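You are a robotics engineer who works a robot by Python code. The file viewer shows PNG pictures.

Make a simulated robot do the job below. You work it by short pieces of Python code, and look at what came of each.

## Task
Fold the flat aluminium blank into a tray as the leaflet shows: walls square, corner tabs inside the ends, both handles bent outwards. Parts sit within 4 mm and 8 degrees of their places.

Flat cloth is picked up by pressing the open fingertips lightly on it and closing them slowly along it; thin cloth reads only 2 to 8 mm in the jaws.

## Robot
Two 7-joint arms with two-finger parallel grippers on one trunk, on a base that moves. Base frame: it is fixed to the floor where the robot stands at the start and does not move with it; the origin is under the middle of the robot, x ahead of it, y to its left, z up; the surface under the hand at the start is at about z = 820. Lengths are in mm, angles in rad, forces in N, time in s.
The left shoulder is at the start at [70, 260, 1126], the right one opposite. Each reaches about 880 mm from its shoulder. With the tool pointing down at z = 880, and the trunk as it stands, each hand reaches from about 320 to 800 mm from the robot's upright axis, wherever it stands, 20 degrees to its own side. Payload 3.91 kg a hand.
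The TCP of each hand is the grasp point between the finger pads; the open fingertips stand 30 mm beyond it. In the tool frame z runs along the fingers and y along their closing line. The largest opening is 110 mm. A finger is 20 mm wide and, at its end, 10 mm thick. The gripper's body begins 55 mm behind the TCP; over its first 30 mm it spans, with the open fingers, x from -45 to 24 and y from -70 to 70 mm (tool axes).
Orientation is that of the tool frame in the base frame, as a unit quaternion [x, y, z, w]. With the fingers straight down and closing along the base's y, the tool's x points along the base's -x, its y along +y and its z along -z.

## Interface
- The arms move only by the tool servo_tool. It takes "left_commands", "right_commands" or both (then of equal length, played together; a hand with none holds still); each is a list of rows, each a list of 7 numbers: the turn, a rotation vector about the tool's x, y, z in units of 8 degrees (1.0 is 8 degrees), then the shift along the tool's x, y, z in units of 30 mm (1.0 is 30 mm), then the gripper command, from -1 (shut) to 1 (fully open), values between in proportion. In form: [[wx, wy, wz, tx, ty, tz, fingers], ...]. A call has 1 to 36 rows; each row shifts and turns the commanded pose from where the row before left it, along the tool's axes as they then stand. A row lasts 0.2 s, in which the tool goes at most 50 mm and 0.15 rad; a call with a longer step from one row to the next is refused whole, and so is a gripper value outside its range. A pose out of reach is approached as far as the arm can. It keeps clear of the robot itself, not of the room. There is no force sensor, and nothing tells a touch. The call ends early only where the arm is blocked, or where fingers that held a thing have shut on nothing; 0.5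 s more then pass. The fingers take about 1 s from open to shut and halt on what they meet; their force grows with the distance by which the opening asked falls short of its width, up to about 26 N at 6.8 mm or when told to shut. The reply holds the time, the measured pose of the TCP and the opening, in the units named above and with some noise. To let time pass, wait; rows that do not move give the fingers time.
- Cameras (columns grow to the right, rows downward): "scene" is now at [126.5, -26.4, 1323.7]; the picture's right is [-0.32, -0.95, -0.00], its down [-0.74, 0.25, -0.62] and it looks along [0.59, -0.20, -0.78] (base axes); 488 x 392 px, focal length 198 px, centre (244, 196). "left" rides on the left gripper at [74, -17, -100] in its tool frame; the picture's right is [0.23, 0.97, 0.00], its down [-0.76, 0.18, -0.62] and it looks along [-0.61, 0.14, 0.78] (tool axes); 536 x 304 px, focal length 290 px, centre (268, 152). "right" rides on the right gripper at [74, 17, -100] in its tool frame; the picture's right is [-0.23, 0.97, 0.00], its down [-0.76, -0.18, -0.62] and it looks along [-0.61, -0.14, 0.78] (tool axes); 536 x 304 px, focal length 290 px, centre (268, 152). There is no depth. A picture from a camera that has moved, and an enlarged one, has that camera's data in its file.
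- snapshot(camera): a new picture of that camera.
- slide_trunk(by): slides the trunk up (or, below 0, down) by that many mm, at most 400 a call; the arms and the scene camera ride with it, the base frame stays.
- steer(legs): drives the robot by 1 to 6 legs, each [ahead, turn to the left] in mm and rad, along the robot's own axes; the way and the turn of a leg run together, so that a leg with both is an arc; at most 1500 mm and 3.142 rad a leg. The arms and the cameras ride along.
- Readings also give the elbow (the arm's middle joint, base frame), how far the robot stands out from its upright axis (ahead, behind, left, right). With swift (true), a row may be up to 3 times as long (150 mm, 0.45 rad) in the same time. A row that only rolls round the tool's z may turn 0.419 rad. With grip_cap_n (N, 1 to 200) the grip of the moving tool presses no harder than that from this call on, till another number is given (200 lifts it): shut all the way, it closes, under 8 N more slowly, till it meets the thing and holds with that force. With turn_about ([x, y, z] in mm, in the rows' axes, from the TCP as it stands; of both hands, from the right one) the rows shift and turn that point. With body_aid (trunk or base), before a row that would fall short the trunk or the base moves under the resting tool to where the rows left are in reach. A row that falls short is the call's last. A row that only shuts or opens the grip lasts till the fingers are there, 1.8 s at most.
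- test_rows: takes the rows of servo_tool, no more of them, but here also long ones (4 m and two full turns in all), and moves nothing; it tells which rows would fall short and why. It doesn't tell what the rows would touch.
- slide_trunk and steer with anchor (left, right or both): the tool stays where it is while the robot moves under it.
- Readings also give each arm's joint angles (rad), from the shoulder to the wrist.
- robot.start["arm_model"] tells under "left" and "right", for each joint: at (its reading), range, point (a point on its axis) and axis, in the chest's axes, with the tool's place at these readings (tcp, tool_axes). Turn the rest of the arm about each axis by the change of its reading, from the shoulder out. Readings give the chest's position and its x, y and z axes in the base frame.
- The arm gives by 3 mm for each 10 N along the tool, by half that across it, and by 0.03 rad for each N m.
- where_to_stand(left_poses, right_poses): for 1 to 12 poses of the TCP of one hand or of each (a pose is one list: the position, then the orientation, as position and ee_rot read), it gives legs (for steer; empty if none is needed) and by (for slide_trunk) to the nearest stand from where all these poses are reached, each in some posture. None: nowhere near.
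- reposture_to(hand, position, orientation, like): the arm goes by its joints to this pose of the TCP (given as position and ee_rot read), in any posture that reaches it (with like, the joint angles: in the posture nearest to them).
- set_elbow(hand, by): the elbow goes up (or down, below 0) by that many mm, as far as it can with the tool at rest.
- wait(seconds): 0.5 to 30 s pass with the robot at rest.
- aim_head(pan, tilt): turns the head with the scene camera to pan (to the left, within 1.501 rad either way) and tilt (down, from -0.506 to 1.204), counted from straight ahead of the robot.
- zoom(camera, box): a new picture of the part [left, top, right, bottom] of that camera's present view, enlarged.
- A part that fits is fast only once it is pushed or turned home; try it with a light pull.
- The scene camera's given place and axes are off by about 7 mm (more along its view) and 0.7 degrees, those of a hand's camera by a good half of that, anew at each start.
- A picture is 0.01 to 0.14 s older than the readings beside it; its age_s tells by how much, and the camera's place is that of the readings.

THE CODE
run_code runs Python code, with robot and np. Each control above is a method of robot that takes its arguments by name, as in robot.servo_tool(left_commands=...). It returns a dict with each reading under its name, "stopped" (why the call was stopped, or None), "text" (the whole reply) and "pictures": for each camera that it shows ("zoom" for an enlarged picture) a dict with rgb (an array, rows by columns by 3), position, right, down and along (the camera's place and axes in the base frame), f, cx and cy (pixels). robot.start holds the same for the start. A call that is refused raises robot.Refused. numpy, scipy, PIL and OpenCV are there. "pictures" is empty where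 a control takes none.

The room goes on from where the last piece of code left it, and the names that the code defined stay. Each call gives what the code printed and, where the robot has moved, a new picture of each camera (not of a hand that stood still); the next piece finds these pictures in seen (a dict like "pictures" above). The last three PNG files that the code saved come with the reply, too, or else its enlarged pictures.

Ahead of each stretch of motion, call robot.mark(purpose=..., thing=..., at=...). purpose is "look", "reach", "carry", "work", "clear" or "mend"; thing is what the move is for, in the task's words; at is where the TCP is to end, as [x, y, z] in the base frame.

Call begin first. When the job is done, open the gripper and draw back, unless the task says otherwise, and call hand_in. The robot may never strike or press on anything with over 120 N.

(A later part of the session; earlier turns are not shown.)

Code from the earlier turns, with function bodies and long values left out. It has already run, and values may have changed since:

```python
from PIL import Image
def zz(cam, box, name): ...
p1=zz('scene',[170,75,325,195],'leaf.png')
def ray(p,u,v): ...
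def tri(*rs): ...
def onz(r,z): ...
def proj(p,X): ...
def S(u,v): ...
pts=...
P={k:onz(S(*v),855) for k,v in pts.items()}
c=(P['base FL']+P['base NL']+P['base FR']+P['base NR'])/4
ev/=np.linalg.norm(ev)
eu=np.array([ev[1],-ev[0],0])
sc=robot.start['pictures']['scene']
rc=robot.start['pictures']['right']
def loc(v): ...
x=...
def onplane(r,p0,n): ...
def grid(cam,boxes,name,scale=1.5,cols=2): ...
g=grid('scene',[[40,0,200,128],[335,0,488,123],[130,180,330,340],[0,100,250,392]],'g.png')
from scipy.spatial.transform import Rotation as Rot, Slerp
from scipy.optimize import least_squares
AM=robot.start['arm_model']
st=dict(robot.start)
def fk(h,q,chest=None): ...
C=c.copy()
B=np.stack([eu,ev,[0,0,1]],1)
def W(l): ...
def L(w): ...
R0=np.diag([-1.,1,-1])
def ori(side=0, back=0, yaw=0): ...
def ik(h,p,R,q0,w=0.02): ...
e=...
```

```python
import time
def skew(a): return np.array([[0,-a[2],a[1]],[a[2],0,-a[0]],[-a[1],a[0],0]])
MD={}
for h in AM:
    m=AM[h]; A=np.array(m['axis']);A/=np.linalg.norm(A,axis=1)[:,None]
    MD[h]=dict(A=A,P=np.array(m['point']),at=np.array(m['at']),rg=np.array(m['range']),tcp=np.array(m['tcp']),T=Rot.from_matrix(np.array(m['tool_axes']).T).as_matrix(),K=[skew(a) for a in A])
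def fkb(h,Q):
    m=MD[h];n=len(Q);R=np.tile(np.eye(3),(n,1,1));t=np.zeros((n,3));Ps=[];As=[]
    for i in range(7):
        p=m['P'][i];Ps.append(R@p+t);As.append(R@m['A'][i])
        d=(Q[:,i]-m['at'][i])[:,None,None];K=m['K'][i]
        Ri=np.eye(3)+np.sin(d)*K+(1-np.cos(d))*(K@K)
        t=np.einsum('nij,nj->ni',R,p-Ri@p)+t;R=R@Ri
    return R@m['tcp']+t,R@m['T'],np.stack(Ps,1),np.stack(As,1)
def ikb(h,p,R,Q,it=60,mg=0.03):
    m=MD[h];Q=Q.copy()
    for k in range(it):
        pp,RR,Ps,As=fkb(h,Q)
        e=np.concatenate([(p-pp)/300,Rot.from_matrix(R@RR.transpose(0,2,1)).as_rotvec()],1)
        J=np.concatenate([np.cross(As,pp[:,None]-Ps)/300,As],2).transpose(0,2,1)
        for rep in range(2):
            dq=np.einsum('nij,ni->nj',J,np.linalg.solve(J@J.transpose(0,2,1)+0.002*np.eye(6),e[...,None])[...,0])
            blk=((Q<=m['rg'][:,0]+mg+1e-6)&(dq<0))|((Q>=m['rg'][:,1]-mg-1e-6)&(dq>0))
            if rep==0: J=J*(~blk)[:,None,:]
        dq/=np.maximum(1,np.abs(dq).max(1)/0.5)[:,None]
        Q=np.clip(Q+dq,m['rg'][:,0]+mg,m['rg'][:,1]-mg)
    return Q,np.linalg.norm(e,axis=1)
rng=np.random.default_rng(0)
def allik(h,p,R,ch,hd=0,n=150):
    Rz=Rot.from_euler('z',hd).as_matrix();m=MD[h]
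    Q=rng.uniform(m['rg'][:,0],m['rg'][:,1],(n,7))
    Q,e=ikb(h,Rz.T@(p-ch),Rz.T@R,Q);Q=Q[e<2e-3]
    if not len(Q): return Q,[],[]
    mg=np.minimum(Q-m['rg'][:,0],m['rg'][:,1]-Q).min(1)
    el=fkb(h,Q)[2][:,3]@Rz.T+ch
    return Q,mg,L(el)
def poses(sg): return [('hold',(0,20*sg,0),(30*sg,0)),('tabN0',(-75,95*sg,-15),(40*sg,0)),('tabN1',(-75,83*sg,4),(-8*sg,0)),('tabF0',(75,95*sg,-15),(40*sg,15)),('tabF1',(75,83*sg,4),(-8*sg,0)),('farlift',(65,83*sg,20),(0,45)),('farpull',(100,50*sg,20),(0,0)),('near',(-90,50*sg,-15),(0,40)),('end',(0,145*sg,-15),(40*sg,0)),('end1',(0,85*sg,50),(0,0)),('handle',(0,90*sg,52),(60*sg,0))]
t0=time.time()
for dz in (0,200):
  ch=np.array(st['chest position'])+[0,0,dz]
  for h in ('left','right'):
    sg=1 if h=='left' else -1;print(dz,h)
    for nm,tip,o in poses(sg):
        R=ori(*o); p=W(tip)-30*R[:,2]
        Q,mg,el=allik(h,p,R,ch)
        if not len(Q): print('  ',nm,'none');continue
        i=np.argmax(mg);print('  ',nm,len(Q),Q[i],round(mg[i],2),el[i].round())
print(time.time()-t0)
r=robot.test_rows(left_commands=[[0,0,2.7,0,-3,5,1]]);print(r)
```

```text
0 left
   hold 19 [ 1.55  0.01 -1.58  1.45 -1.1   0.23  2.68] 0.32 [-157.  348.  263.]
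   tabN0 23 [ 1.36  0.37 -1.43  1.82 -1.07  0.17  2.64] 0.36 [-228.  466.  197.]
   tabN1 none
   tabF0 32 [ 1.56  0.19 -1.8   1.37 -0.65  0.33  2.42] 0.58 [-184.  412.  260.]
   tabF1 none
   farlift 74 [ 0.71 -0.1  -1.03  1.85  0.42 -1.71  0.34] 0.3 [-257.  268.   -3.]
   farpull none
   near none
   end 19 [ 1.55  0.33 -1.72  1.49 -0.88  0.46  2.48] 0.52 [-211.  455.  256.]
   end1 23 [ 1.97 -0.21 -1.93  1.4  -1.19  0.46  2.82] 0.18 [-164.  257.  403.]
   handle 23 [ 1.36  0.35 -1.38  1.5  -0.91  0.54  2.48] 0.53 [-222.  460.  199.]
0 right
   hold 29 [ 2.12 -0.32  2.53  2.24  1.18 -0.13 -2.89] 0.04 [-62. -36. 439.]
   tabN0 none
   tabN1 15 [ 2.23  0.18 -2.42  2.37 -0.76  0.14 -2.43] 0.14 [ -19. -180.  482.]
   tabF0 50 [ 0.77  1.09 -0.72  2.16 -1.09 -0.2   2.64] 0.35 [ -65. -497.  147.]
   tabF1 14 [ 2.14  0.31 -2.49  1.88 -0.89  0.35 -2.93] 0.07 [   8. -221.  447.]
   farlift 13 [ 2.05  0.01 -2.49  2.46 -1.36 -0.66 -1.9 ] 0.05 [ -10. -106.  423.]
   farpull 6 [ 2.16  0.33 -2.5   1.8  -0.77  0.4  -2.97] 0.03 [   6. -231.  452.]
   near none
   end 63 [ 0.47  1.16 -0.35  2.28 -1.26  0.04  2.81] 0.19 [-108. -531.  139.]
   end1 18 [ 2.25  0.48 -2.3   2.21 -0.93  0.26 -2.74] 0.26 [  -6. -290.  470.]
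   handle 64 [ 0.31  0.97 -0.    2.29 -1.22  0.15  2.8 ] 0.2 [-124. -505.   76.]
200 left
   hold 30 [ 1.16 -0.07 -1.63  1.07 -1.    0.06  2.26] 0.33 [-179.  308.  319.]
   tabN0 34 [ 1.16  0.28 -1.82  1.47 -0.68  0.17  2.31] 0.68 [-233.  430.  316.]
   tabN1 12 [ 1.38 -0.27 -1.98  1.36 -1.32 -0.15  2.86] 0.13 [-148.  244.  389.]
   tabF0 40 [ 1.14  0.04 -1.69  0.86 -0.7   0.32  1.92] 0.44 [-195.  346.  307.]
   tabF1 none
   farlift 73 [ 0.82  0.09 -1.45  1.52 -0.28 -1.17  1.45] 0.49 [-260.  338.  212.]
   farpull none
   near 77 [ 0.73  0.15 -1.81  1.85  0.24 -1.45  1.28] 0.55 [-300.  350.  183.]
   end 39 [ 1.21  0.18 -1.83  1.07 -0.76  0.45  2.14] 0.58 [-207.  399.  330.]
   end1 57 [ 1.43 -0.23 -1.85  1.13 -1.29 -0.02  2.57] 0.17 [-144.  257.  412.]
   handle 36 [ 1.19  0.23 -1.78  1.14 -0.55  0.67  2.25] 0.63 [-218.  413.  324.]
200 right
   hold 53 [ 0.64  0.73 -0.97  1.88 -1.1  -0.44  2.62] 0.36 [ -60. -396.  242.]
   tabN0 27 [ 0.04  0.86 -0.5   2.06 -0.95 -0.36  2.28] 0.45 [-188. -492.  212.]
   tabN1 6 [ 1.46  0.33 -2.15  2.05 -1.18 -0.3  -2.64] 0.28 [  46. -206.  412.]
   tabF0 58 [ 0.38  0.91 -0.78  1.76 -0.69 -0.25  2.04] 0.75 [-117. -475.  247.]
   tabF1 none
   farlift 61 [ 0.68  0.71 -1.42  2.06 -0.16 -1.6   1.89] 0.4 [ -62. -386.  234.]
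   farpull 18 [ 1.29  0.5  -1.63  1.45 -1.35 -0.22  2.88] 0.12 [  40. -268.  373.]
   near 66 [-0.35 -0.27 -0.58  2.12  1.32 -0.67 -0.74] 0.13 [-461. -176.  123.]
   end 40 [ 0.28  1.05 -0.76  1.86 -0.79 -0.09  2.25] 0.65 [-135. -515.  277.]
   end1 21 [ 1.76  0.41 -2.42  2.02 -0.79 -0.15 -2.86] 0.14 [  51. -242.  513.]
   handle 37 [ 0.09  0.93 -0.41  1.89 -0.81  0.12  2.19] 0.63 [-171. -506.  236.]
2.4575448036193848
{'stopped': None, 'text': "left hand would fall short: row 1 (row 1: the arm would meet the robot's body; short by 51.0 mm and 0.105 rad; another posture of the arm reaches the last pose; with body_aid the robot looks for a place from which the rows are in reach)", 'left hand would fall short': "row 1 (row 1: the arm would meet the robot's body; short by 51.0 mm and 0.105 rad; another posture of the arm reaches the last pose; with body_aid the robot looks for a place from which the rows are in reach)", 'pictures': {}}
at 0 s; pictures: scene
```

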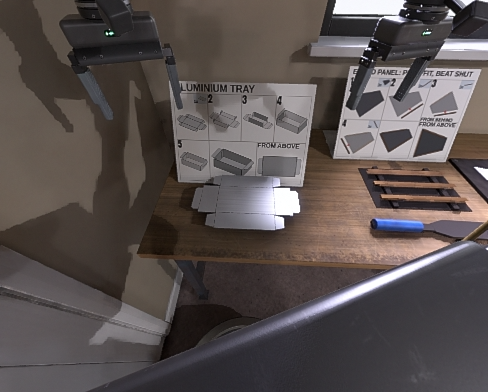

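```python
for dz,hd,back in ((290,-0.379,0),(290,-0.379,60),(230,-0.379,0)):
  ch=np.array(st['chest position'])+[0,0,dz]-back*eu
  for h in ('left','right'):
    sg=1 if h=='left' else -1;print(dz,hd,back,h)
    for nm,tip,o in poses(sg):
        R=ori(*o); p=W(tip)-30*R[:,2]
        Q,mg,el=allik(h,p,R,ch,hd,300)
        if not len(Q): print('  ',nm,'none');continue
        s='  %-8s'%nm
        for fam in (Q[:,5]<0,Q[:,5]>=0):
            if fam.any():
                i=np.argmax(np.where(fam,mg,-1)); s+=' | %s %.2f %s'%(Q[i],mg[i],el[i].round())
        print(s)
```

```text
1.38 -0.52  0.    2.51] 0.49 [-93. 334. 396.]
  tabN0    | [ 0.74  0.68 -1.49  1.54 -0.62 -0.01  2.1 ] 0.85 [-205.  441.  330.] | [ 0.77  0.69 -1.55  1.55 -0.59  0.    2.12] 0.88 [-201.  442.  335.]
  tabN1    | [ 0.16  0.04 -0.58  1.66 -0.   -1.85  0.57] 0.16 [-333.  223.  190.]
  tabF0    | [ 0.68  0.45 -1.01  1.05 -0.82 -0.01  1.57] 0.65 [-184.  367.  296.] | [ 0.9   0.51 -1.62  1.14 -0.44  0.18  1.95] 0.92 [-148.  385.  346.]
  tabF1    | [ 1.24 -0.05 -2.06  0.81 -1.11 -0.02  2.53] 0.35 [-67. 181. 422.] | [ 1.31 -0.09 -2.31  0.89 -0.97  0.14  2.71] 0.25 [-61. 170. 443.]
  farlift  | [ 0.74  0.43 -1.67  1.6   0.23 -1.17  1.45] 0.83 [-180.  355.  294.]
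  farpull  | [ 1.21 -0.05 -1.87  0.68 -1.12 -0.01  2.35] 0.35 [-68. 177. 419.] | [ 1.28 -0.07 -2.12  0.76 -0.99  0.15  2.53] 0.33 [-62. 174. 437.]
  near     | [-0.13  0.08 -0.92  1.74  0.98 -0.84 -0.08] 0.48 [-448.  232.  181.]
  end      | [ 0.61  0.55 -0.89  1.13 -1.1  -0.01  1.7 ] 0.37 [-209.  402.  296.] | [ 0.92  0.64 -1.66  1.26 -0.59  0.28  2.09] 0.88 [-164.  428.  363.]
  end1     | [ 1.25  0.25 -1.83  1.46 -1.2  -0.27  2.77] 0.23 [-65. 292. 434.]
  handle   | [ 0.49  0.39 -0.38  1.05 -1.41 -0.    1.5 ] 0.06 [-226.  358.  259.] | [ 0.83  0.67 -1.48  1.3  -0.54  0.51  2.08] 0.93 [-182.  435.  348.]
290 -0.379 0 right
  hold     | [ 0.95  0.24 -1.58  1.25 -0.78 -0.15  2.34] 0.64 [-113. -355.  342.] | [ 1.18  0.18 -2.09  1.31 -0.44  0.01  2.67] 0.33 [ -74. -336.  403.]
  tabN0    | [ 0.75  0.55 -1.51  1.53 -0.61 -0.11  2.17] 0.83 [-186. -466.  313.]
  tabN1    | [ 0.22 -0.06 -0.69  1.54 -0.04 -1.84  0.72] 0.17 [-311. -253.  198.]
  tabF0    | [ 0.78  0.38 -1.29  1.08 -0.63 -0.    1.78] 0.78 [-157. -406.  307.] | [ 0.9   0.4  -1.61  1.12 -0.44  0.08  2.  ] 0.80 [-135. -411.  335.]
  tabF1    | [ 0.81 -0.16 -0.6   0.6  -1.02 -1.33  1.52] 0.24 [-131. -216.  323.] | [ 1.22 -0.29 -2.3   0.56 -1.05  0.23  2.62] 0.11 [ -90. -164.  419.]
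  farlift  | [ 0.75  0.26 -1.69  1.5   0.19 -1.23  1.51] 0.67 [-164. -363.  286.]
  farpull  | [ 0.88 -0.2  -0.54  0.48 -0.93 -1.2   1.4 ] 0.20 [-117. -205.  346.] | [ 1.27 -0.31 -2.43  0.56 -0.86  0.44  2.72] 0.09 [ -85. -161.  434.]
  near     | [ 0.78  0.14 -1.97  1.67 -0.33 -1.5   2.3 ] 0.51 [-159. -320.  283.]
  end      | [ 0.67  0.48 -1.08  1.19 -0.96 -0.03  1.86] 0.50 [-190. -445.  296.] | [ 0.9   0.53 -1.61  1.27 -0.61  0.16  2.14] 0.86 [-152. -460.  346.]
  end1     | [ 1.22  0.09 -1.78  1.32 -1.25 -0.28  2.79] 0.21 [ -64. -296.  423.]
  handle   | [ 0.49  0.33 -0.53  1.14 -1.25 -0.01  1.62] 0.21 [-222. -401.  253.] | [ 0.82  0.55 -1.46  1.32 -0.52  0.39  2.13] 0.88 [-169. -467.  331.]
290 -0.379 60 left
  hold     | [ 0.92  0.27 -1.34  0.99 -0.95 -0.06  2.04] 0.51 [-176.  298.  340.] | [ 1.05  0.28 -1.69  1.06 -0.74  0.1   2.27] 0.69 [-156.  302.  373.]
  tabN0    | [ 0.66  0.55 -1.11  1.27 -0.93 -0.01  1.89] 0.54 [-261.  399.  300.] | [ 0.92  0.59 -1.69  1.34 -0.54  0.17  2.18] 0.83 [-217.  412.  356.]
  tabN1    | [ 1.17  0.12 -1.89  1.3  -1.25 -0.34  2.79] 0.22 [-132.  243.  403.]
  tabF0    | [ 0.67  0.04  0.35  0.47 -0.96 -0.87  0.43] 0.44 [-220.  252.  282.] | [ 1.    0.35 -1.78  0.79 -0.39  0.42  2.02] 0.75 [-172.  328.  358.]
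  tabF1    | [ 0.87 -0.11 -0.47  0.47 -0.64 -1.31  1.  ] 0.29 [-174.  171.  338.] | [ 1.16 -0.29  2.3   0.25  0.78  0.74 -1.97] 0.11 [-148.  139.  393.]
  farlift  | [ 0.78  0.37 -1.56  1.42 -0.   -1.05  1.57] 0.78 [-221.  336.  303.]
  farpull  | [ 0.92 -0.18 -0.28  0.35 -0.4  -1.25  0.69] 0.22 [-163.  151.  360.]
  near     | [ 0.54  0.35 -1.72  1.65  0.72 -1.25  1.02] 0.75 [-294.  326.  243.]
  end      | [ 0.59 -0.06  0.89  0.72 -1.12 -1.52  0.45] 0.34 [-250.  226.  256.] | [ 1.    0.5  -1.71  0.95 -0.63  0.46  2.05] 0.83 [-189.  380.  367.]
  end1     | [ 1.31  0.16 -1.93  1.19 -1.11 -0.09  2.63] 0.36 [-115.  259.  454.] | [ 1.38  0.13 -2.1   1.23 -0.99  0.    2.72] 0.29 [-108.  249.  474.]
  handle   | [ 0.81 -0.17  0.82  0.6   1.35 -1.86 -1.79] 0.12 [-191.  184.  314.] | [ 0.94  0.53 -1.58  1.02 -0.54  0.68  2.08] 0.92 [-201.  392.  359.]
290 -0.379 60 right
  hold     | [ 0.97  0.12 -1.47  0.9  -0.88 -0.03  2.14] 0.52 [-163. -310.  349.] | [ 1.03  0.13 -1.63  0.93 -0.79  0.05  2.26] 0.53 [-154. -312.  362.]
  tabN0    | [ 0.69  0.44 -1.19  1.27 -0.86 -0.08  1.97] 0.60 [-243. -428.  293.] | [ 0.87  0.47 -1.59  1.32 -0.6   0.06  2.19] 0.81 [-209. -437.  333.]
  tabN1    | [ 0.34 -0.11 -0.61  1.34 -0.03 -1.77  0.64] 0.24 [-327. -234.  216.]
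  tabF0    | [ 0.83  0.13 -0.88  0.5  -0.89 -0.01  1.3 ] 0.46 [-186. -321.  318.] | [ 1.    0.24 -1.79  0.77 -0.37  0.34  2.08] 0.64 [-165. -353.  353.]
   tabF1 none
  farlift  | [ 0.78  0.21 -1.56  1.31  0.   -1.1   1.56] 0.61 [-212. -344.  293.]
   farpull none
  near     | [ 0.68  0.19 -1.84  1.55  0.31 -1.36  1.53] 0.60 [-246. -338.  263.]
  end      | [ 0.77  0.31 -0.94  0.77 -1.1  -0.    1.6 ] 0.37 [-208. -385.  309.] | [ 1.    0.4  -1.73  0.98 -0.58  0.37  2.15] 0.80 [-177. -414.  361.]
  end1     | [ 1.3  -0.01 -1.94  1.04 -1.12 -0.05  2.66] 0.34 [-116. -261.  449.] | [ 1.35 -0.03 -2.05  1.07 -1.05  0.02  2.73] 0.27 [-113. -256.  462.]
  handle   | [ 0.69 -0.25  1.32  0.67 -1.31 -1.7   0.52] 0.15 [-233. -229.  277.] | [ 0.94  0.44 -1.57  1.04 -0.5   0.57  2.15] 0.84 [-191. -426.  349.]
230 -0.379 0 left
  hold     | [ 1.03  0.45 -1.54  1.52 -0.88 -0.15  2.44] 0.57 [-113.  363.  319.] | [ 1.39  0.35 -2.23  1.58 -0.36  0.01  2.75] 0.25 [-63. 331. 414.]
  tabN0    | [ 0.82  0.76 -1.49  1.74 -0.68 -0.07  2.24] 0.76 [-199.  464.  301.] | [ 1.15  0.71 -2.05  1.76 -0.31  0.    2.41] 0.51 [-145.  452.  363.]
  tabN1    | [ 1.58 -0.06 -2.47  1.78 -0.82 -0.12 -2.93] 0.07 [-41. 184. 481.]
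  tabF0    | [ 0.82  0.58 -1.25  1.32 -0.73 -0.    1.87] 0.73 [-168.  410.  281.] | [ 0.99  0.61 -1.61  1.36 -0.5   0.09  2.05] 0.95 [-143.  417.  319.]
  tabF1    | [ 1.36  0.02 -2.    1.04 -1.21 -0.04  2.64] 0.26 [-50. 207. 406.] | [ 1.39  0.01 -2.09  1.06 -1.15  0.02  2.69] 0.31 [-48. 203. 416.]
  farlift  | [ 0.45  0.37 -1.22  1.76  0.65 -1.24  0.62] 0.75 [-251.  336.  177.]
  farpull  | [ 1.34  0.03 -1.88  0.94 -1.18 -0.    2.52] 0.28 [-50. 206. 405.] | [ 1.41  0.01 -2.06  0.99 -1.07  0.12  2.63] 0.38 [-46. 201. 424.]
  near     | [ 0.87  0.36 -2.04  1.99  0.03 -1.59  1.98] 0.41 [-147.  332.  255.]
  end      | [ 0.66  0.64 -0.91  1.37 -1.14 -0.02  1.91] 0.32 [-208.  432.  259.] | [ 1.    0.73 -1.64  1.47 -0.65  0.21  2.19] 0.81 [-164.  457.  336.]
  end1     | [ 1.33  0.28 -1.74  1.6  -1.34 -0.24  2.88] 0.13 [-58. 303. 405.]
  handle   | [ 0.87  0.75 -1.4   1.5  -0.61  0.42  2.17] 0.83 [-187.  462.  312.]
230 -0.379 0 right
  hold     | [ 0.99  0.29 -1.45  1.42 -0.95 -0.24  2.44] 0.52 [-106. -373.  298.] | [ 1.4   0.17 -2.27  1.5  -0.32  0.    2.89] 0.11 [ -49. -334.  417.]
  tabN0    | [ 0.74  0.6  -1.33  1.71 -0.8  -0.2   2.26] 0.67 [-191. -483.  261.]
  tabN1    | [ 1.57 -0.22 -2.43  1.65 -0.84 -0.02 -2.87] 0.13 [ -53. -192.  476.] | [ 1.6  -0.26 -2.5   1.66 -0.76  0.   -2.83] 0.06 [ -56. -179.  487.]
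  tabF0    | [ 0.98  0.48 -1.59  1.34 -0.51 -0.01  2.1 ] 0.88 [-127. -442.  305.] | [ 1.01  0.48 -1.65  1.34 -0.47  0.    2.13] 0.87 [-122. -442.  312.]
  tabF1    | [ 0.58 -0.19 -0.58  1.12  0.25 -1.79  0.33] 0.21 [-192. -207.  207.] | [ 1.32 -0.17 -2.01  0.81 -1.24  0.02  2.62] 0.23 [ -64. -202.  398.]
  farlift  | [ 0.94  0.27 -1.65  1.66 -0.63 -1.34  2.26] 0.67 [-117. -364.  278.]
  farpull  | [ 1.29 -0.18 -1.79  0.62 -1.25 -0.03  2.4 ] 0.21 [ -67. -196.  391.] | [ 1.3  -0.18 -1.83  0.64 -1.23  0.    2.43] 0.22 [ -67. -196.  394.]
  near     | [ 0.77  0.21 -1.91  1.87  0.03 -1.64  1.87] 0.37 [-162. -345.  224.]
  end      | [ 0.78  0.58 -1.19  1.44 -0.94 -0.02  2.09] 0.52 [-176. -478.  272.] | [ 0.98  0.62 -1.6   1.48 -0.67  0.1   2.26] 0.74 [-146. -488.  318.]
  end1     | [ 1.3   0.11 -1.7   1.46 -1.38 -0.24  2.91] 0.09 [ -53. -307.  396.]
  handle   | [ 0.51  0.39 -0.53  1.39 -1.28 -0.02  1.86] 0.19 [-221. -425.  203.] | [ 0.82  0.62 -1.3   1.51 -0.66  0.28  2.19] 0.81 [-175. -490.  283.]
at 0 s; pictures: none, as the robot has not moved
```

```python
import cv2, itertools
def ori(side=0,back=0,yaw=0):
    # lean back (about v) first, then to the side (about u), then yaw about the upright
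    return B@Rot.from_euler('z',yaw,degrees=True).as_matrix()@Rot.from_euler('x',-side,degrees=True).as_matrix()@Rot.from_euler('y',-back,degrees=True).as_matrix()@R0
def boxc(x,y,z): return np.array(list(itertools.product(x,y,z)),float)
ED=[(i,j) for i in range(8) for j in range(i+1,8) if bin(i^j).count('1')==1]
def handboxes(h,w):
    s=-1 if h=='left' else 1;b={}
    for k in (1,-1):
        b['tip%d'%k]=boxc((-10,10),(k*w/2,k*(w/2+10)),(0,30))
        b['fin%d'%k]=boxc((-10,10),(k*w/2,k*(w/2+15)),(-55,0))
    b['rail']=boxc((-45,24),(-70,70),(-85,-55))
    b['body']=boxc((-45,30),(-70,70),(-125,-85))
    b['wrist']=boxc((-42,42),(-42,42),(-230,-125))
    al=np.array([-.61,-.14*s,.78]);ri=np.array([-.23*s,.97,0]);dn=np.cross(al,ri)
    b['cam']=np.array([74,17*s,-100])+boxc((-16,16),(-16,16),(-45,2))@np.stack([ri,dn,al])
    return b
def pose(h,s=None):
    s=s or st
    return np.array(s[h+'_position'],float),Rot.from_quat(s[h+'_ee_rot']).as_matrix()
def draw(p,segs,scale=2,gam=0.7,col=(0,255,0)):
    im=cv2.resize((255*(p['rgb']/255.)**gam).astype(np.uint8),None,fx=scale,fy=scale,interpolation=cv2.INTER_CUBIC)
    for a,b in segs:
        if min((a-p['position'])@p['along'],(b-p['position'])@p['along'])<10: continue
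        a=proj(p,a)*scale;b=proj(p,b)*scale
        cv2.line(im,tuple((a*16).astype(int).tolist()),tuple((b*16).astype(int).tolist()),col,1,cv2.LINE_AA,4)
    return im
ims=[]
for h,p in (('left',g[0]),('right',g[1])):
    t,R=pose(h);segs=[]
    for k,bx in handboxes(h,110).items():
        X=bx@R.T+t;segs+=[(X[i],X[j]) for i,j in ED]
    ims.append(draw(p,segs))
Image.fromarray(np.hstack(ims)).save('g.png')
def poses(sg): return [('hold',(0,10*sg,0),(0,35,-45*sg)),('tabN0',(-75,95*sg,-15),(40*sg,35)),('tabN1',(-75,83*sg,8),(-8*sg,35)),('tabF0',(80,95*sg,-15),(40*sg,30)),('tabF1',(75,83*sg,8),(-8*sg,30)),('far1',(60,72*sg,25),(40*sg,30)),('near',(-90,30*sg,-15),(0,45)),('end',(0,145*sg,-15),(40*sg,30)),('end1',(0,85*sg,55),(0,30)),('handle',(0,90*sg,52),(60*sg,30))]
for dz,hd in ((290,0),(290,-0.379),(200,-0.379),(120,-0.379)):
  ch=np.array(st['chest position'])+[0,0,dz]
  for h in ('left','right'):
    sg=1 if h=='left' else -1;print(dz,hd,h)
    for nm,tip,o in poses(sg):
        R=ori(*o); p=W(tip)-30*R[:,2]
        Q,mg,el=allik(h,p,R,ch,hd,300)
        if not len(Q): print('  ',nm,'none');continue
        sc_=np.minimum(mg,-Q[:,5]*0.8)
        if h=='left': sc_=np.minimum(sc_,(380-el[:,1])/150)
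        i=np.argmax(sc_); print('  %-8s %s %.2f %s'%(nm,Q[i],sc_[i],el[i].round()))
```

```text
290 0 left
  hold     [ 0.72  0.04 -1.39  1.24 -0.59 -0.58  0.92] 0.44 [-277.  314.  279.]
  tabN0    [ 0.04  0.08 -0.4   1.48 -0.73 -0.56  0.98] 0.45 [-486.  264.  183.]
  tabN1    [ 0.46  0.1  -1.6   1.58  0.7  -1.32  0.52] 0.51 [-365.  304.  220.]
  tabF0    [ 0.56 -0.1  -0.45  0.71 -0.74 -0.4   0.91] 0.30 [-294.  266.  256.]
  tabF1    [ 0.73 -0.14 -1.31  1.   -0.38 -1.08  1.26] 0.26 [-253.  252.  290.]
  far1     [ 0.5  -0.02 -0.63  1.06 -0.76 -0.48  1.22] 0.39 [-322.  285.  239.]
  near     [ 0.45  0.06 -1.82  1.47  0.83 -1.07  0.71] 0.46 [-369.  284.  215.]
  end      [ 0.32  0.04 -0.31  1.13 -0.92 -0.53  0.99] 0.43 [-386.  292.  209.]
  end1     [ 0.64  0.05 -1.17  1.5  -0.77 -1.24  1.61] 0.45 [-297.  312.  262.]
  handle   [ 0.31 -0.05 -0.13  1.14 -1.17 -0.42  1.16] 0.30 [-376.  264.  209.]
290 0 right
  hold     [-0.06  0.29 -0.4   1.82 -0.35 -1.    0.46] 0.69 [-282. -338.  193.]
  tabN0    [ 0.38  0.77 -1.92  1.85  0.98 -0.6   1.69] 0.48 [-144. -438.  285.]
  tabN1    [ 0.58  0.54 -1.72  1.96  0.01 -1.75  1.94] 0.26 [ -95. -337.  272.]
  tabF0    [-0.08  0.1   0.29  1.57 -0.78 -0.6   1.1 ] 0.48 [-309. -294.  183.]
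  tabF1    [ 0.43  0.47 -0.86  1.64 -0.9  -1.46  2.04] 0.55 [-118. -327.  252.]
  far1     [-0.13  0.18  0.12  1.76 -0.72 -0.68  1.3 ] 0.54 [-316. -323.  188.]
  near     [-0.29 -0.09 -0.72  1.72  1.14 -0.55 -0.12] 0.31 [-425. -232.  194.]
  end      [-0.3   0.08  0.4   1.75 -0.89 -0.54  1.12] 0.43 [-388. -320.  192.]
  end1     [ 0.22  0.58 -0.95  2.04 -0.02 -1.58  1.4 ] 0.43 [-174. -390.  242.]
  handle   [-0.23 -0.03  0.55  1.78 -1.17 -0.36  1.33] 0.29 [-380. -278.  185.]
290 -0.379 left
  hold     [ 0.18  0.2  -0.55  1.61 -0.63 -0.93  0.47] 0.60 [-324.  285.  197.]
  tabN0    [-0.26  0.07  0.04  1.73 -0.76 -0.55  0.95] 0.44 [-486.  253.  187.]
  tabN1    [ 0.72  0.33 -2.07  1.8   1.07 -1.56  0.9 ] 0.38 [-186.  323.  275.]
  tabF0    [ 0.21  0.13 -0.06  1.26 -0.83 -0.55  1.05] 0.44 [-308.  273.  199.]
  tabF1    [ 0.43  0.22 -0.97  1.47  0.1  -1.33  0.82] 0.62 [-245.  284.  227.]
  far1     [ 0.17  0.16 -0.15  1.49 -0.85 -0.64  1.25] 0.51 [-326.  283.  196.]
  near     [-0.13  0.06 -0.98  1.67  1.   -0.71 -0.04] 0.46 [-450.  222.  182.]
  end      [ 0.    0.15  0.14  1.49 -1.01 -0.57  1.07] 0.45 [-387.  286.  186.]
  end1     [ 0.24  0.23 -0.98  1.83  0.89 -1.43  0.11] 0.57 [-311.  287.  201.]
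  handle   [ 0.02  0.14  0.15  1.54 -1.16 -0.33  1.35] 0.26 [-380.  281.  186.]
290 -0.379 right
  hold     [ 0.54  0.27 -1.2   1.52 -0.46 -0.83  0.97] 0.67 [-217. -368.  246.]
  tabN0    [ 0.72  0.52 -2.08  1.71  0.58 -0.61  1.91] 0.48 [-205. -460.  293.]
  tabN1    [ 0.64  0.26 -1.71  1.75  0.   -1.6   1.62] 0.40 [-199. -361.  257.]
  tabF0    [ 0.22  0.07 -0.21  1.26 -0.67 -0.57  1.06] 0.46 [-305. -313.  198.]
  tabF1    [ 0.64  0.13 -1.18  1.32 -0.47 -1.32  1.55] 0.53 [-181. -316.  264.]
  far1     [ 0.19  0.11 -0.33  1.47 -0.67 -0.67  1.24] 0.51 [-317. -325.  195.]
  near     [ 0.82  0.05 -2.12  1.6  -0.18 -1.55  2.29] 0.45 [-152. -286.  289.]
  end      [-0.01  0.12 -0.06  1.53 -0.81 -0.61  1.09] 0.48 [-390. -336.  184.]
  end1     [ 0.39  0.16 -1.22  1.71  0.93 -1.48  0.3 ] 0.52 [-263. -326.  214.]
  handle   [ 0.01 -0.01  0.11  1.55 -1.08 -0.45  1.27] 0.36 [-384. -294.  182.]
200 -0.379 left
  hold     [ 0.41  0.32 -0.7   1.83 -1.1  -0.99  1.17] 0.37 [-248.  324.  144.]
  tabN0    [-0.24  0.11  0.07  2.04 -0.99 -0.74  1.31] 0.47 [-478.  268.   97.]
  tabN1    [ 0.35  0.39 -1.09  2.12 -0.54 -1.78  1.58] 0.23 [-280.  346.  137.]
  tabF0    [ 0.24  0.19 -0.07  1.56 -1.05 -0.7   1.42] 0.41 [-299.  295.  116.]
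  tabF1    [ 0.44  0.22 -0.85  1.71  0.04 -1.59  0.75] 0.42 [-239.  285.  140.]
  far1     [ 0.26  0.27 -0.22  1.75 -1.08 -0.73  1.69] 0.39 [-295.  320.  123.]
  near     [ 0.93  0.28 -2.08  2.03 -0.05 -1.72  2.11] 0.29 [-130.  303.  235.]
  end      [ 0.03  0.26  0.08  1.8  -1.21 -0.64  1.52] 0.26 [-374.  324.  106.]
  end1     [ 0.26  0.24 -0.72  2.08  0.02 -1.73  0.73] 0.28 [-298.  296.  116.]
  handle   [ 0.04  0.27  0.03  1.87 -1.17 -0.37  1.76] 0.29 [-371.  329.  107.]
200 -0.379 right
  hold     [ 0.86  0.32 -1.41  1.76 -0.79 -0.88  1.59] 0.68 [-135. -384.  232.]
  tabN0    [-0.24  0.1  -0.22  2.03 -0.64 -0.82  1.18] 0.49 [-476. -326.   96.]
  tabN1    [ 0.62  0.28 -1.54  2.    0.03 -1.84  1.43] 0.17 [-201. -368.  167.]
  tabF0    [ 0.26  0.16 -0.28  1.56 -0.85 -0.74  1.44] 0.56 [-291. -345.  116.]
  tabF1    [ 0.54  0.11 -0.99  1.6   0.03 -1.61  0.89] 0.40 [-209. -310.  153.]
  far1     [ 0.33  0.26 -0.49  1.74 -0.85 -0.78  1.73] 0.62 [-272. -378.  129.]
  near     [ 0.84  0.13 -1.97  1.89  0.   -1.75  1.97] 0.26 [-143. -316.  208.]
  end      [ 0.08  0.34 -0.28  1.84 -0.89 -0.68  1.59] 0.55 [-360. -411.  113.]
  end1     [ 1.62 -0.1  -2.27  1.93 -1.12 -0.66 -2.67] 0.30 [ -43. -232.  470.]
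  handle   [ 0.06  0.21 -0.15  1.88 -1.   -0.48  1.74] 0.38 [-365. -370.  102.]
120 -0.379 left
  hold     [ 1.58  0.34 -2.21  2.06 -0.48 -0.69  2.17] 0.34 [-53. 330. 376.]
  tabN0    [-0.1   0.28 -0.03  2.3  -1.24 -0.83  1.88] 0.22 [-423.  328.   24.]
  tabN1    [ 1.69 -0.37 -2.46  2.31 -1.44 -0.68 -1.95] 0.03 [-72.  70. 408.]
  tabF0    [ 0.37  0.33 -0.21  1.77 -1.22 -0.69  1.88] 0.25 [-260.  343.   65.]
  tabF1    [ 0.47  0.15 -0.7   1.87 -0.05 -1.81  0.69] 0.20 [-225.  264.   65.]
  far1     [ 0.44  0.38 -0.32  1.93 -1.3  -0.73  2.16] 0.16 [-240.  356.   80.]
  near     [ 0.91  0.33 -1.9   2.24  0.05 -1.89  1.84] 0.12 [-133.  320.  156.]
  end      [ 0.15  0.39 -0.    2.04 -1.39 -0.63  1.97] 0.07 [-334.  370.   49.]
  end1     [ 1.8   0.11 -2.2   2.2  -1.19 -0.61 -2.65] 0.28 [-45. 241. 459.]
  handle   [ 0.15  0.35  0.01  2.09 -1.29 -0.41  2.12] 0.15 [-333.  357.   44.]
120 -0.379 right
  hold     [ 1.31  0.27 -1.76  1.94 -0.89 -0.75  2.17] 0.57 [ -59. -366.  287.]
  tabN0    [-0.1   0.12 -0.17  2.26 -1.1  -1.01  1.71] 0.25 [-424. -335.   13.]
   tabN1 none
  tabF0    [ 0.51  0.41 -0.65  1.78 -0.9  -0.7   2.02] 0.56 [-222. -429.   94.]
  tabF1    [ 0.57  0.07 -0.87  1.76 -0.02 -1.82  0.81] 0.18 [-197. -296.   81.]
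  far1     [ 0.71  0.49 -0.93  1.92 -0.88 -0.73  2.34] 0.58 [-178. -452.  141.]
  near     [ 0.8   0.16 -1.75  2.09 -0.04 -1.93  1.78] 0.07 [-150. -325.  123.]
  end      [ 0.28  0.52 -0.48  2.07 -1.01 -0.72  2.08] 0.45 [-298. -471.   76.]
  end1     [ 1.86 -0.12 -2.23  2.08 -1.11 -0.5  -2.56] 0.28 [ -55. -226.  478.]
  handle   [ 0.22  0.38 -0.32  2.1  -1.01 -0.54  2.14] 0.41 [-312. -427.   50.]
at 0 s; pictures: g.png
```

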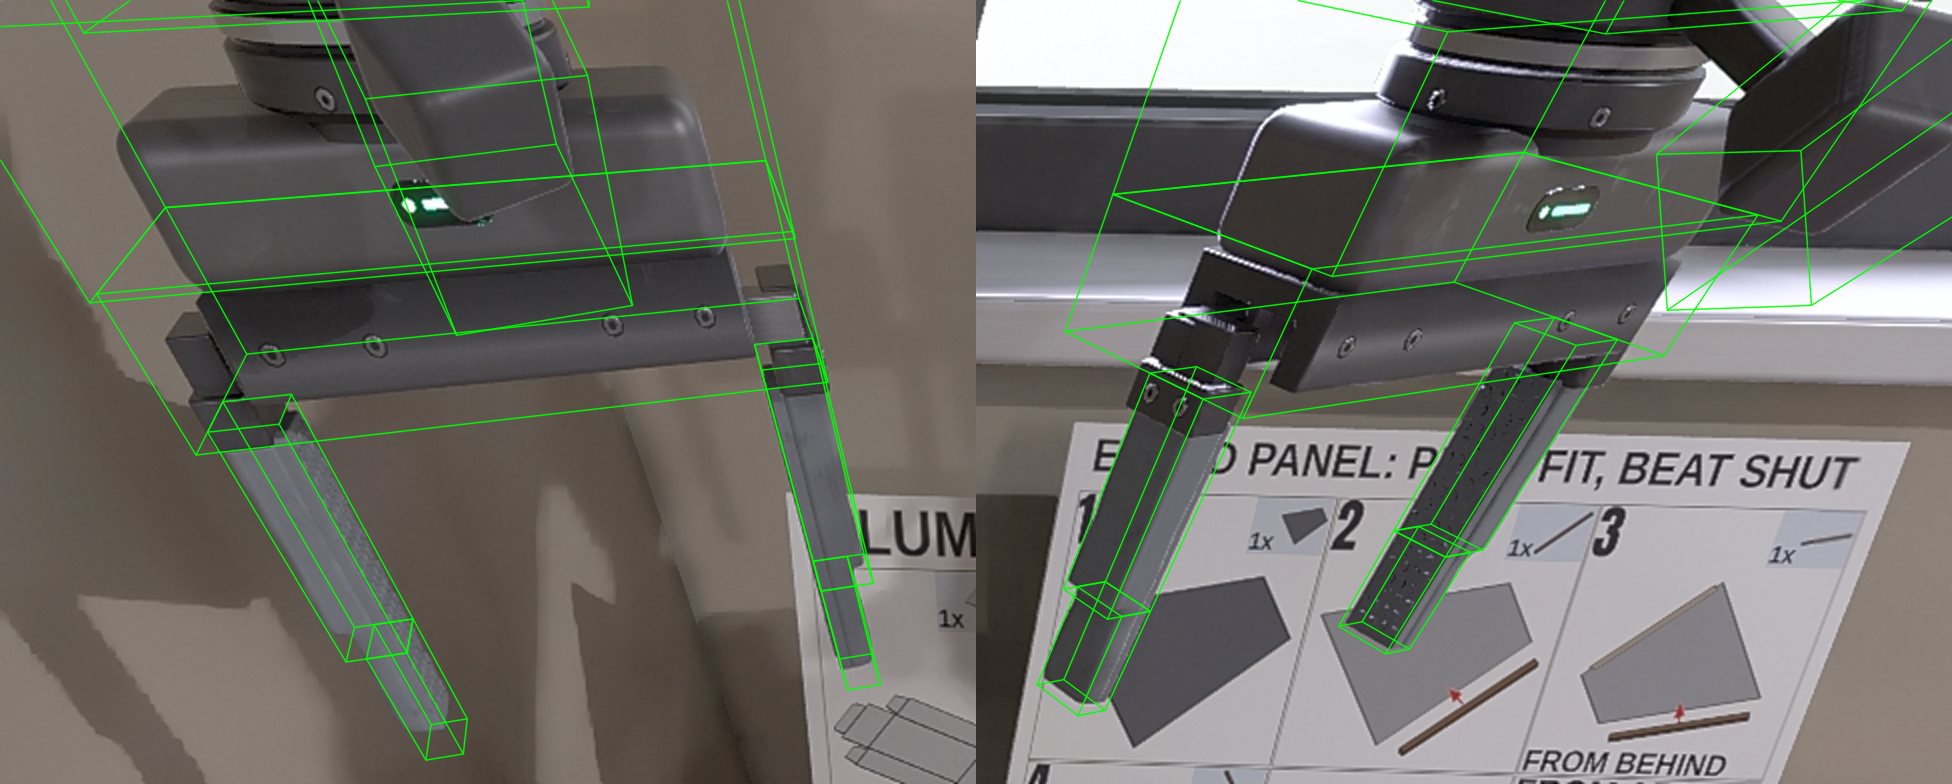

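```python
def upd(r):
    for k,v in r.items():
        if k not in ('pictures','text'): st[k]=v
    if r.get('stopped'): print('STOPPED',r['stopped'])
    return r
robot.mark(purpose='look',thing='room for the left arm beside the blank',at=list(st['left_position']))
r=upd(robot.aim_head(pan=0.75,tilt=0.25))
print(r['text'])
```

```text
t: 1.7
left_position: [510.2, 29.7, 1160.2]
left_ee_rot: [0.001, 1.0, 0.0, 0.0]
left_gripper_width: 110.0
left_joint angles: [2.63, -0.122, -2.431, 1.477, -0.588, 1.126, -3.0]
left_elbow: [273.8, 195.5, 1437.6]
right_position: [417.9, -409.0, 1153.0]
right_ee_rot: [0.0, 1.0, 0.0, 0.0]
right_gripper_width: 110.2
right_joint angles: [-0.208, 2.531, 0.382, 1.911, -1.171, 0.866, 2.4]
right_elbow: [164.1, -468.0, 1428.5]
trunk travel left (down, up): [-636.0, 304.0]
robot x, y, heading: [-1.2, 0.3, 0.0]
stands out: [555.0, 284.0, 323.0, 549.0]
chest position: [-0.7, 0.2, 1124.9]
chest axes: [[1.0, 0.0, -0.0001], [0.0, 1.0, 0.0002], [0.0001, -0.0002, 1.0]]
head pan, tilt: [0.752, 0.25]
at 2 s; pictures: scene
```

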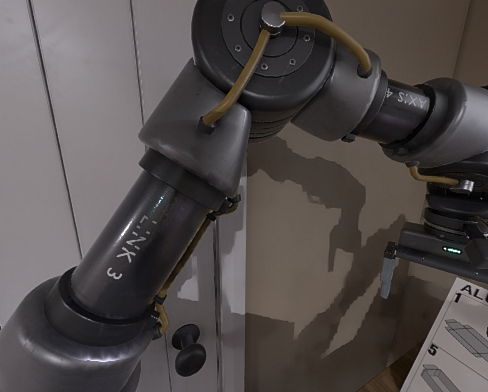

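```python
p=seen['scene'];print({k:v for k,v in p.items() if k!='rgb'})
for v in (405,415,425):
    print(v,'knob root',L(onplane(ray(p,185,337),W((0,v,0)),ev)),'knob',L(onplane(ray(p,191,359),W((0,v-55,0)),ev)),'frame',L(onplane(ray(p,246,300),W((0,v,0)),ev)),'corner',L(onplane(ray(p,462,40),W((0,v,0)),ev)))
print('leaf TL',L(tri(ray(p,440,282),ray(sc,171,82))[0]))
# door frame edge from two head poses
for v in (380,400,420,440): print(v,L(onplane(ray(sc,0,246),W((0,v,0)),ev)),L(onplane(ray(p,246,390),W((0,v,0)),ev)))
```

```text
{'position': array([ 124.2,   68.9, 1385. ]), 'right': array([ 0.68, -0.73, -0.  ]), 'down': array([-0.18, -0.17, -0.97]), 'along': array([ 0.71,  0.66, -0.25]), 'f': 197.6, 'cx': 244.0, 'cy': 196.0, 'age_s': 0.043}
405 knob root [-370.43  405.    164.49] knob [-368.46  350.    174.63] frame [-236.92  405.    200.12] corner [447.77 405.   823.14]
415 knob root [-369.63  415.    153.39] knob [-367.43  360.    161.68] frame [-232.07  415.    190.1 ] corner [473.42 415.   832.04]
425 knob root [-368.83  425.    142.29] knob [-366.39  370.    148.72] frame [-227.21  425.    180.08] corner [499.07 425.   840.95]
leaf TL [215.2  233.55 222.79]
380 [-245.73  380.    174.87] [-248.42  380.    -27.68]
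400 [-239.93  400.    159.88] [-238.67  400.    -64.33]
420 [-234.12  420.    144.88] [-228.91  420.   -100.98]
440 [-228.32  440.    129.89] [-219.16  440.   -137.64]
at 2 s; pictures: none, as the robot has not moved
```

```python
KN=np.array([[-368,v,172] for v in (365,400)])
def roomclear(Q,ch,hd):
    Rz=Rot.from_euler('z',hd).as_matrix()
    Ps=L(fkb('left',Q)[2]@Rz.T+ch)
    S_=[];rad=[]
    for a,b,r0,r1 in ((1,3,55,55),(3,4,55,45),(4,5,48,48)):
        for s in np.linspace(0,1,7): S_.append(Ps[:,a]*(1-s)+Ps[:,b]*s);rad.append(r0*(1-s)+r1*s)
    S_.append(Ps[:,3]);rad.append(70)
    S_=np.stack(S_,1);rad=np.array(rad)
    dk=np.linalg.norm(S_[:,:,None]-KN,axis=-1).min(-1)-27-rad
    return np.minimum(dk,400-S_[:,:,1]-rad).min(1)
def poses(sg): return [('hold',(0,10*sg,0),(0,35,-45*sg)),('tabN0',(-75,95*sg,-15),(38*sg,40)),('tabN1',(-75,83*sg,8),(-6*sg,35)),('tabF0',(80,95*sg,-15),(38*sg,35)),('tabF1',(75,83*sg,8),(-6*sg,35)),('far1',(60,72*sg,25),(40*sg,35)),('near',(-90,30*sg,-15),(0,45)),('end',(0,145*sg,-15),(35*sg,40)),('end1',(0,85*sg,55),(0,35)),('handle',(0,90*sg,52),(60*sg,40))]
print([n for n,_,_ in poses(1)])
for du,dv,hd in ((0,0,-0.379),(0,0,-0.55),(-40,-8,-0.379),(40,0,-0.379),(0,-80,-0.379),(0,-80,-0.2)):
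  ch=np.array(st['chest position'])+[0,0,295]+du*eu+dv*ev
  for h in ('left','right'):
    sg=1 if h=='left' else -1;s=''
    for nm,tip,o in poses(sg):
        R=ori(*o); p=W(tip)-30*R[:,2]
        Q,mg,el=allik(h,p,R,ch,hd,300)
        if not len(Q): s+=' none';continue
        sc_=np.minimum(np.minimum(mg,-Q[:,5]*0.8),0.45)
        if h=='left':
            rcl=roomclear(Q,ch,hd); sc_=np.minimum(sc_,rcl/200)
        i=np.argmax(sc_); s+=' %.2f'%sc_[i]+('(%d)'%rcl[i] if h=='left' else '    ')
    print(du,dv,hd,h[0],s)
```

```text
['hold', 'tabN0', 'tabN1', 'tabF0', 'tabF1', 'far1', 'near', 'end', 'end1', 'handle']
0 0 -0.379 l  0.34(71) 0.30(69) 0.35(100) 0.33(69) 0.37(81) 0.33(65) 0.40(97) 0.30(59) 0.36(79) 0.30(59)
0 0 -0.379 r  0.45     0.45     0.45     0.44     0.45     0.45     0.44     0.45     0.45     0.32    
0 0 -0.55 l  0.33(84) 0.30(64) 0.32(96) 0.34(67) 0.42(83) 0.32(82) 0.41(82) 0.30(62) 0.34(95) 0.29(59)
0 0 -0.55 r  0.45     0.45     0.45     0.39     0.39     0.45     0.37     0.44     0.45     0.32    
-40 -8 -0.379 l  0.33(83) 0.31(62) 0.36(106) 0.35(70) 0.39(78) 0.32(77) 0.43(95) 0.31(63) 0.33(95) 0.31(61)
-40 -8 -0.379 r  0.45     0.45     0.45     0.41     0.45     0.45     0.45     0.44     0.45     0.31    
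40 0 -0.379 l  0.29(88) 0.32(65) 0.33(105) 0.33(68) 0.37(83) 0.33(65) 0.40(94) 0.30(61) 0.31(94) 0.28(56)
40 0 -0.379 r  0.45     0.45     0.37     0.45     0.45     0.45     0.38     0.45     0.45     0.31    
0 -80 -0.379 l  0.45(91) 0.38(76) 0.45(143) 0.45(90) 0.45(110) 0.43(86) 0.45(107) 0.36(72) 0.45(108) 0.23(61)
0 -80 -0.379 r  0.45     0.45     0.43     0.41     0.38     0.45     0.29     0.45     0.45     0.38    
0 -80 -0.2 l  0.44(87) 0.39(79) 0.45(142) 0.39(78) 0.45(92) 0.43(85) 0.45(134) 0.37(74) 0.45(92) 0.26(61)
0 -80 -0.2 r  0.45     0.45     0.34     0.45     0.45     0.45     0.40     0.45     0.44     0.41
at 2 s; pictures: none, as the robot has not moved
```

```python
robot.mark(purpose='look',thing='room for the right arm beside the blank',at=list(st['right_position']))
r=upd(robot.aim_head(pan=-1.4,tilt=0.45))
```

```text
at 4 s; pictures: scene
```

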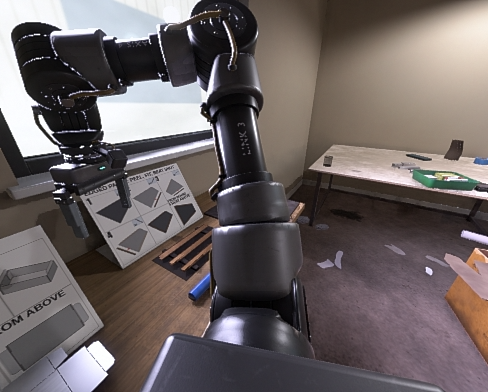

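```python
robot.mark(purpose='reach',thing='aluminium blank (stand facing it)',at=W((23,-4,595)).round().tolist())
r=upd(robot.slide_trunk(by=290))
r=upd(robot.steer(legs=[[0,-0.379]]))
r=upd(robot.aim_head(pan=0.08,tilt=1.05))
print(r['text'])
```

```text
t: 12.4
left_position: [484.7, -164.7, 1451.2]
left_ee_rot: [0.194, 0.981, 0.0, 0.0]
left_gripper_width: 110.0
left_joint angles: [2.632, -0.122, -2.435, 1.477, -0.583, 1.129, -2.997]
left_elbow: [325.5, 74.4, 1730.1]
right_position: [231.3, -537.7, 1444.5]
right_ee_rot: [0.193, 0.981, 0.0, 0.001]
right_gripper_width: 110.2
right_joint angles: [-0.208, 2.532, 0.38, 1.911, -1.171, 0.867, 2.4]
right_elbow: [-28.1, -495.3, 1719.0]
trunk travel left (down, up): [-925.0, 15.0]
robot x, y, heading: [1.6, 1.0, -0.393]
stands out: [555.0, 284.0, 323.0, 548.0]
chest position: [-0.1, 0.1, 1413.2]
chest axes: [[0.9253, -0.3791, -0.0001], [0.3791, 0.9253, 0.0003], [0.0, -0.0003, 1.0]]
head pan, tilt: [0.079, 1.052]
at 12 s; pictures: scene, right, left
```

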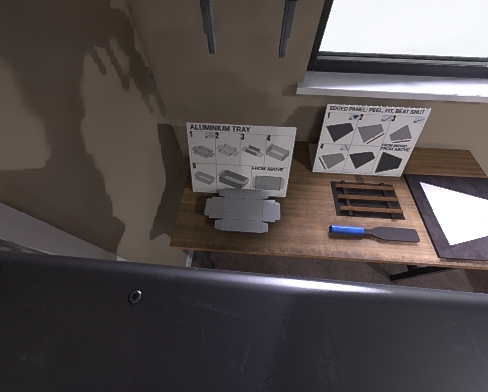

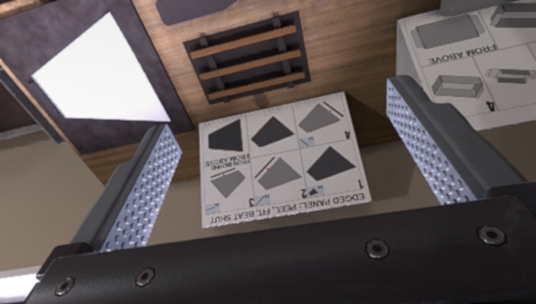

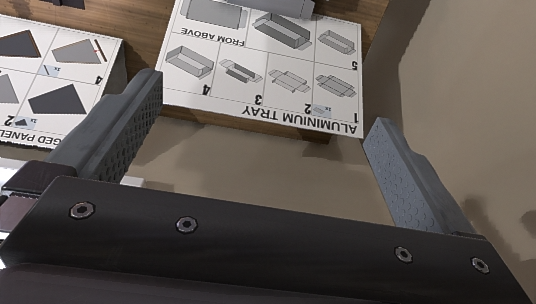

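```python
s2=robot.zoom(camera='scene', box=[200,178,284,245])['pictures']['zoom']
def chest():
    a=np.array(st['chest axes']);return np.array(st['chest position']),np.arctan2(a[0,1],a[0,0])
def best(h,p,R,n=600,show=0):
    ch,hd=chest();Q,mg,el=allik(h,p,R,ch,hd,n)
    sc_=np.minimum(mg,-Q[:,5]*0.8);rcl=np.zeros(len(Q))
    if h=='left':
        rcl=roomclear(Q,ch,hd); sc_=np.minimum(sc_,rcl/200)
    o=np.argsort(-sc_)
    for i in o[:show*4:4]: print(Q[i],round(mg[i],2),el[i].round(),rcl[i].round())
    return Q[o[0]]
def jpath(h,q1):
    ch,hd=chest();Rz=Rot.from_euler('z',hd).as_matrix()
    Q=np.linspace(st[h+'_joint angles'],q1,11);pp,RR,Ps,_=fkb(h,Q)
    cl=roomclear(Q,ch,hd) if h=='left' else np.zeros(11)
    for i in range(11): print(L(Rz@pp[i]+ch).round(),'elbow',L(Rz@Ps[i,3]+ch).round(),cl[i].round())
Rl=ori(30,40);pl_=W((-130,130,90))-30*Rl[:,2]
ql=best('left',pl_,Rl,show=5);jpath('left',ql)
Rr=ori(0,35,45);pr_=W((-70,-90,130))-30*Rr[:,2]
qr=best('right',pr_,Rr,show=5);jpath('right',qr)
```

```text
[-0.45 -0.07  0.27  2.26 -1.02 -0.83  1.05] 0.25 [-552.  208.  205.] 45.0
[-0.43 -0.12  0.33  2.26 -1.09 -0.83  1.04] 0.25 [-547.  191.  204.] 45.0
[-0.42 -0.16  0.38  2.26 -1.15 -0.84  1.04] 0.24 [-542.  177.  204.] 45.0
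[-0.46 -0.    0.19  2.26 -0.92 -0.83  1.05] 0.25 [-557.  232.  206.] 43.0
[-0.47  0.05  0.14  2.26 -0.85 -0.83  1.06] 0.25 [-559.  249.  208.] 40.0
[ 23.  -8. 595.] elbow [-213.  158.  873.] 120.0
[-28. -92. 475.] elbow [-131.  153.  801.] 120.0
[-111. -166.  412.] elbow [-74. 151. 710.] 120.0
[-189. -224.  409.] elbow [-45. 151. 608.] 120.0
[-229. -260.  446.] elbow [-46. 153. 501.] 120.0
[-216. -268.  491.] elbow [-77. 158. 399.] 120.0
[-157. -246.  506.] elbow [-135.  166.  308.] 120.0
[ -81. -191.  465.] elbow [-219.  175.  236.] 120.0
[ -33. -104.  365.] elbow [-323.  185.  192.] 89.0
[-49.  10. 231.] elbow [-437.  197.  180.] 85.0
[-149.  141.  110.] elbow [-552.  208.  205.] 45.0
[ 0.79  0.51 -1.29  2.16 -1.12 -0.98  1.87] 0.35 [-171. -456.  321.] 0.0
[ 0.82  0.51 -1.34  2.16 -1.08 -0.98  1.88] 0.35 [-165. -457.  329.] 0.0
[ 0.84  0.52 -1.37  2.16 -1.06 -0.97  1.88] 0.35 [-161. -458.  334.] 0.0
[ 0.87  0.52 -1.41  2.17 -1.03 -0.97  1.89] 0.35 [-156. -459.  340.] 0.0
[ 0.93  0.52 -1.5   2.17 -0.97 -0.96  1.91] 0.35 [-145. -460.  355.] 0.0
[ -74. -448.  587.] elbow [-328. -503.  862.] 0.0
[ -85. -525.  545.] elbow [-363. -565.  819.] 0.0
[-100. -577.  482.] elbow [-390. -616.  759.] 0.0
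[-111. -597.  404.] elbow [-404. -651.  688.] 0.0
[-113. -584.  322.] elbow [-403. -670.  612.] 0.0
[-107. -540.  247.] elbow [-387. -672.  535.] 0.0
[ -96. -472.  188.] elbow [-357. -657.  464.] 0.0
[ -83. -385.  149.] elbow [-316. -626.  404.] 0.0
[ -73. -290.  132.] elbow [-268. -580.  359.] 0.0
[ -72. -193.  135.] elbow [-218. -523.  331.] 0.0
[ -82. -102.  155.] elbow [-171. -456.  321.] 0.0
at 12 s; pictures: 029_zoom.png
```

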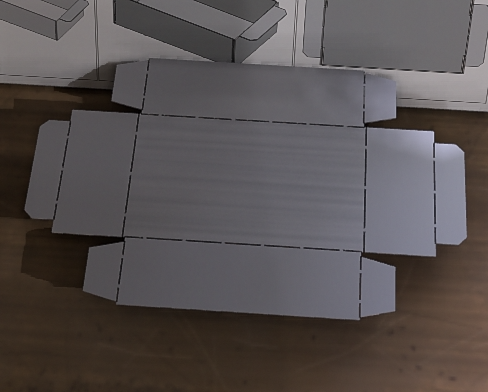

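```python
from scipy.optimize import minimize
Rl=ori(30,40);pl_=W((-110,135,50))-30*Rl[:,2]
ql=best('left',pl_,Rl,show=3)
ch,hd=chest();Rz=Rot.from_euler('z',hd).as_matrix()
q0=np.array(st['left_joint angles'])
def cost(qv,pr=False):
    Q=np.vstack([np.linspace(q0,qv,8),np.linspace(qv,ql,8)[1:]]);pp=fkb('left',Q)[0]@Rz.T+ch
    cl=roomclear(Q,ch,hd);l=L(pp)
    if pr: print(np.c_[l.round(),cl.round()])
    return np.linalg.norm(np.diff(pp,axis=0),axis=1).sum()+5*np.maximum(0,70-cl).sum()+60*np.linalg.norm(np.diff(Q,axis=0),axis=1).sum()+3*np.maximum(0,l[:,0]-40).sum()+3*np.maximum(0,110-l[:-2,2]).sum()
rg=MD['left']['rg']
res=min((minimize(cost,(q0+ql)/2+rng.normal(0,.3,7),bounds=[(a+.2,b-.2) for a,b in rg],method='L-BFGS-B') for _ in range(5)),key=lambda r:r.fun)
qv=res.x;print(qv,res.fun);cost(qv,True)
```

```text
[-0.38 -0.19  0.39  2.09 -1.03 -0.79  0.82] 0.21 [-528.  167.  201.] 41.0
[-0.4  -0.12  0.31  2.09 -0.94 -0.78  0.85] 0.28 [-536.  189.  200.] 41.0
[-0.41 -0.1   0.29  2.09 -0.91 -0.77  0.86] 0.3 [-538.  197.  200.] 41.0
[ 1.11  0.17 -0.94  1.4  -1.27  0.46 -1.15] 1318.675522743702
[[  23.   -8.  595.  120.]
 [   9.  -61.  532.  120.]
 [ -13. -105.  488.  120.]
 [ -32. -138.  461.  120.]
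 [ -43. -157.  445.  120.]
 [ -42. -162.  430.  107.]
 [ -31. -151.  408.   89.]
 [ -17. -126.  372.   70.]
 [ -29. -150.  363.   85.]
 [ -26. -154.  353.   99.]
 [ -12. -136.  331.  113.]
 [   1.  -93.  288.   84.]
 [  -4.  -28.  222.   76.]
 [ -44.   55.  143.   87.]
 [-129.  146.   70.   41.]]
at 12 s; pictures: none, as the robot has not moved
```

```python
def repost(h,p,R,q):
    r=upd(robot.reposture_to(hand=h,position=[float(x) for x in p],orientation=Rot.from_matrix(R).as_quat().tolist(),like=[float(x) for x in q]))
    CMD[h]=(np.array(p),np.array(R));status(h);return r
def status(h):
    p,R=pose(h);q=np.array(st[h+'_joint angles']);ch,hd=chest()
    print(h,'t',st['t'],'tip',L(p+30*R[:,2]).round(1),'err',((p-CMD[h][0])@B).round(1),np.degrees(Rot.from_matrix(R@CMD[h][1].T).as_rotvec()@B).round(1),'w',st[h+'_gripper_width'],'q',q,'elbow',L(st[h+'_elbow']).round(),'clear %d'%roomclear(q[None],ch,hd)[0] if h=='left' else '')
CMD={}
Rl=ori(25,37);pl_=W((-90,122,45))-30*Rl[:,2]
ql=best('left',pl_,Rl,show=2);cost(qv,True)
robot.mark(purpose='reach',thing='near left corner tab',at=pl_.round().tolist())
pp,RR,_,_=fkb('left',qv[None])
repost('left',Rz@pp[0]+ch,Rz@RR[0],qv)
if not st['stopped']: repost('left',pl_,Rl,ql)
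Rr=ori(0,35,45);pr_=W((-35,-55,80))-30*Rr[:,2]
qr=best('right',pr_,Rr,show=2)
robot.mark(purpose='reach',thing='base of the blank, to hold it down',at=pr_.round().tolist())
if not st['stopped']: repost('right',pr_,Rr,qr)
```

```text
[-0.35 -0.08  0.16  2.07 -0.78 -0.93  0.78] 0.32 [-516.  201.  193.] 64.0
[-0.35 -0.07  0.15  2.07 -0.77 -0.93  0.79] 0.33 [-516.  203.  193.] 63.0
[[  23.   -8.  595.  120.]
 [   9.  -61.  532.  120.]
 [ -13. -105.  488.  120.]
 [ -32. -138.  461.  120.]
 [ -43. -157.  445.  120.]
 [ -42. -162.  430.  107.]
 [ -31. -151.  408.   89.]
 [ -17. -126.  372.   70.]
 [ -23. -150.  353.   80.]
 [ -17. -156.  335.   89.]
 [  -3. -140.  308.   98.]
 [   9. -100.  265.   70.]
 [   4.  -37.  204.   52.]
 [ -32.   43.  133.   75.]
 [-108.  132.   67.   64.]]
left t 15.9 tip [ -30.6 -151.2  363.3] err [-0.1 -0.5  0.8] [ 0.1 -0.1 -0.2] w 110.0 q [ 1.12  0.18 -0.97  1.4  -1.24  0.47 -1.14] elbow [-66. 262. 413.] clear 66
left t 19.4 tip [-90.2 122.2  45.1] err [-0.3  0.2 -0. ] [-0.1 -0.2  0.1] w 110.0 q [-0.36 -0.06  0.14  2.07 -0.75 -0.91  0.79] elbow [-519.  206.  195.] clear 60
[ 0.61  0.41 -1.16  1.9  -0.85 -0.97  1.39] 0.61 [-206. -423.  272.] 0.0
[ 0.63  0.42 -1.19  1.9  -0.83 -0.96  1.41] 0.61 [-201. -425.  277.] 0.0
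Traceback (most recent call last):
  File "code18", line 18, in <module>
    if not st['stopped']: repost('right',pr_,Rr,qr)
                          ~~~~~~^^^^^^^^^^^^^^^^^^^
  File "code18", line 3, in repost
    r=upd(robot.reposture_to(hand=h,position=[float(x) for x in p],orientation=Rot.from_matrix(R).as_quat().tolist(),like=[float(x) for x in q]))
          ~~~~~~~~~~~~~~~~~~^^^^^^^^^^^^^^^^^^^^^^^^^^^^^^^^^^^^^^^^^^^^^^^^^^^^^^^^^^^^^^^^^^^^^^^^^^^^^^^^^^^^^^^^^^^^^^^^^^^^^^^^^^^^^^^^^^^^
Refused: it found no way there; nothing moved
at 19 s; pictures: scene, left
```

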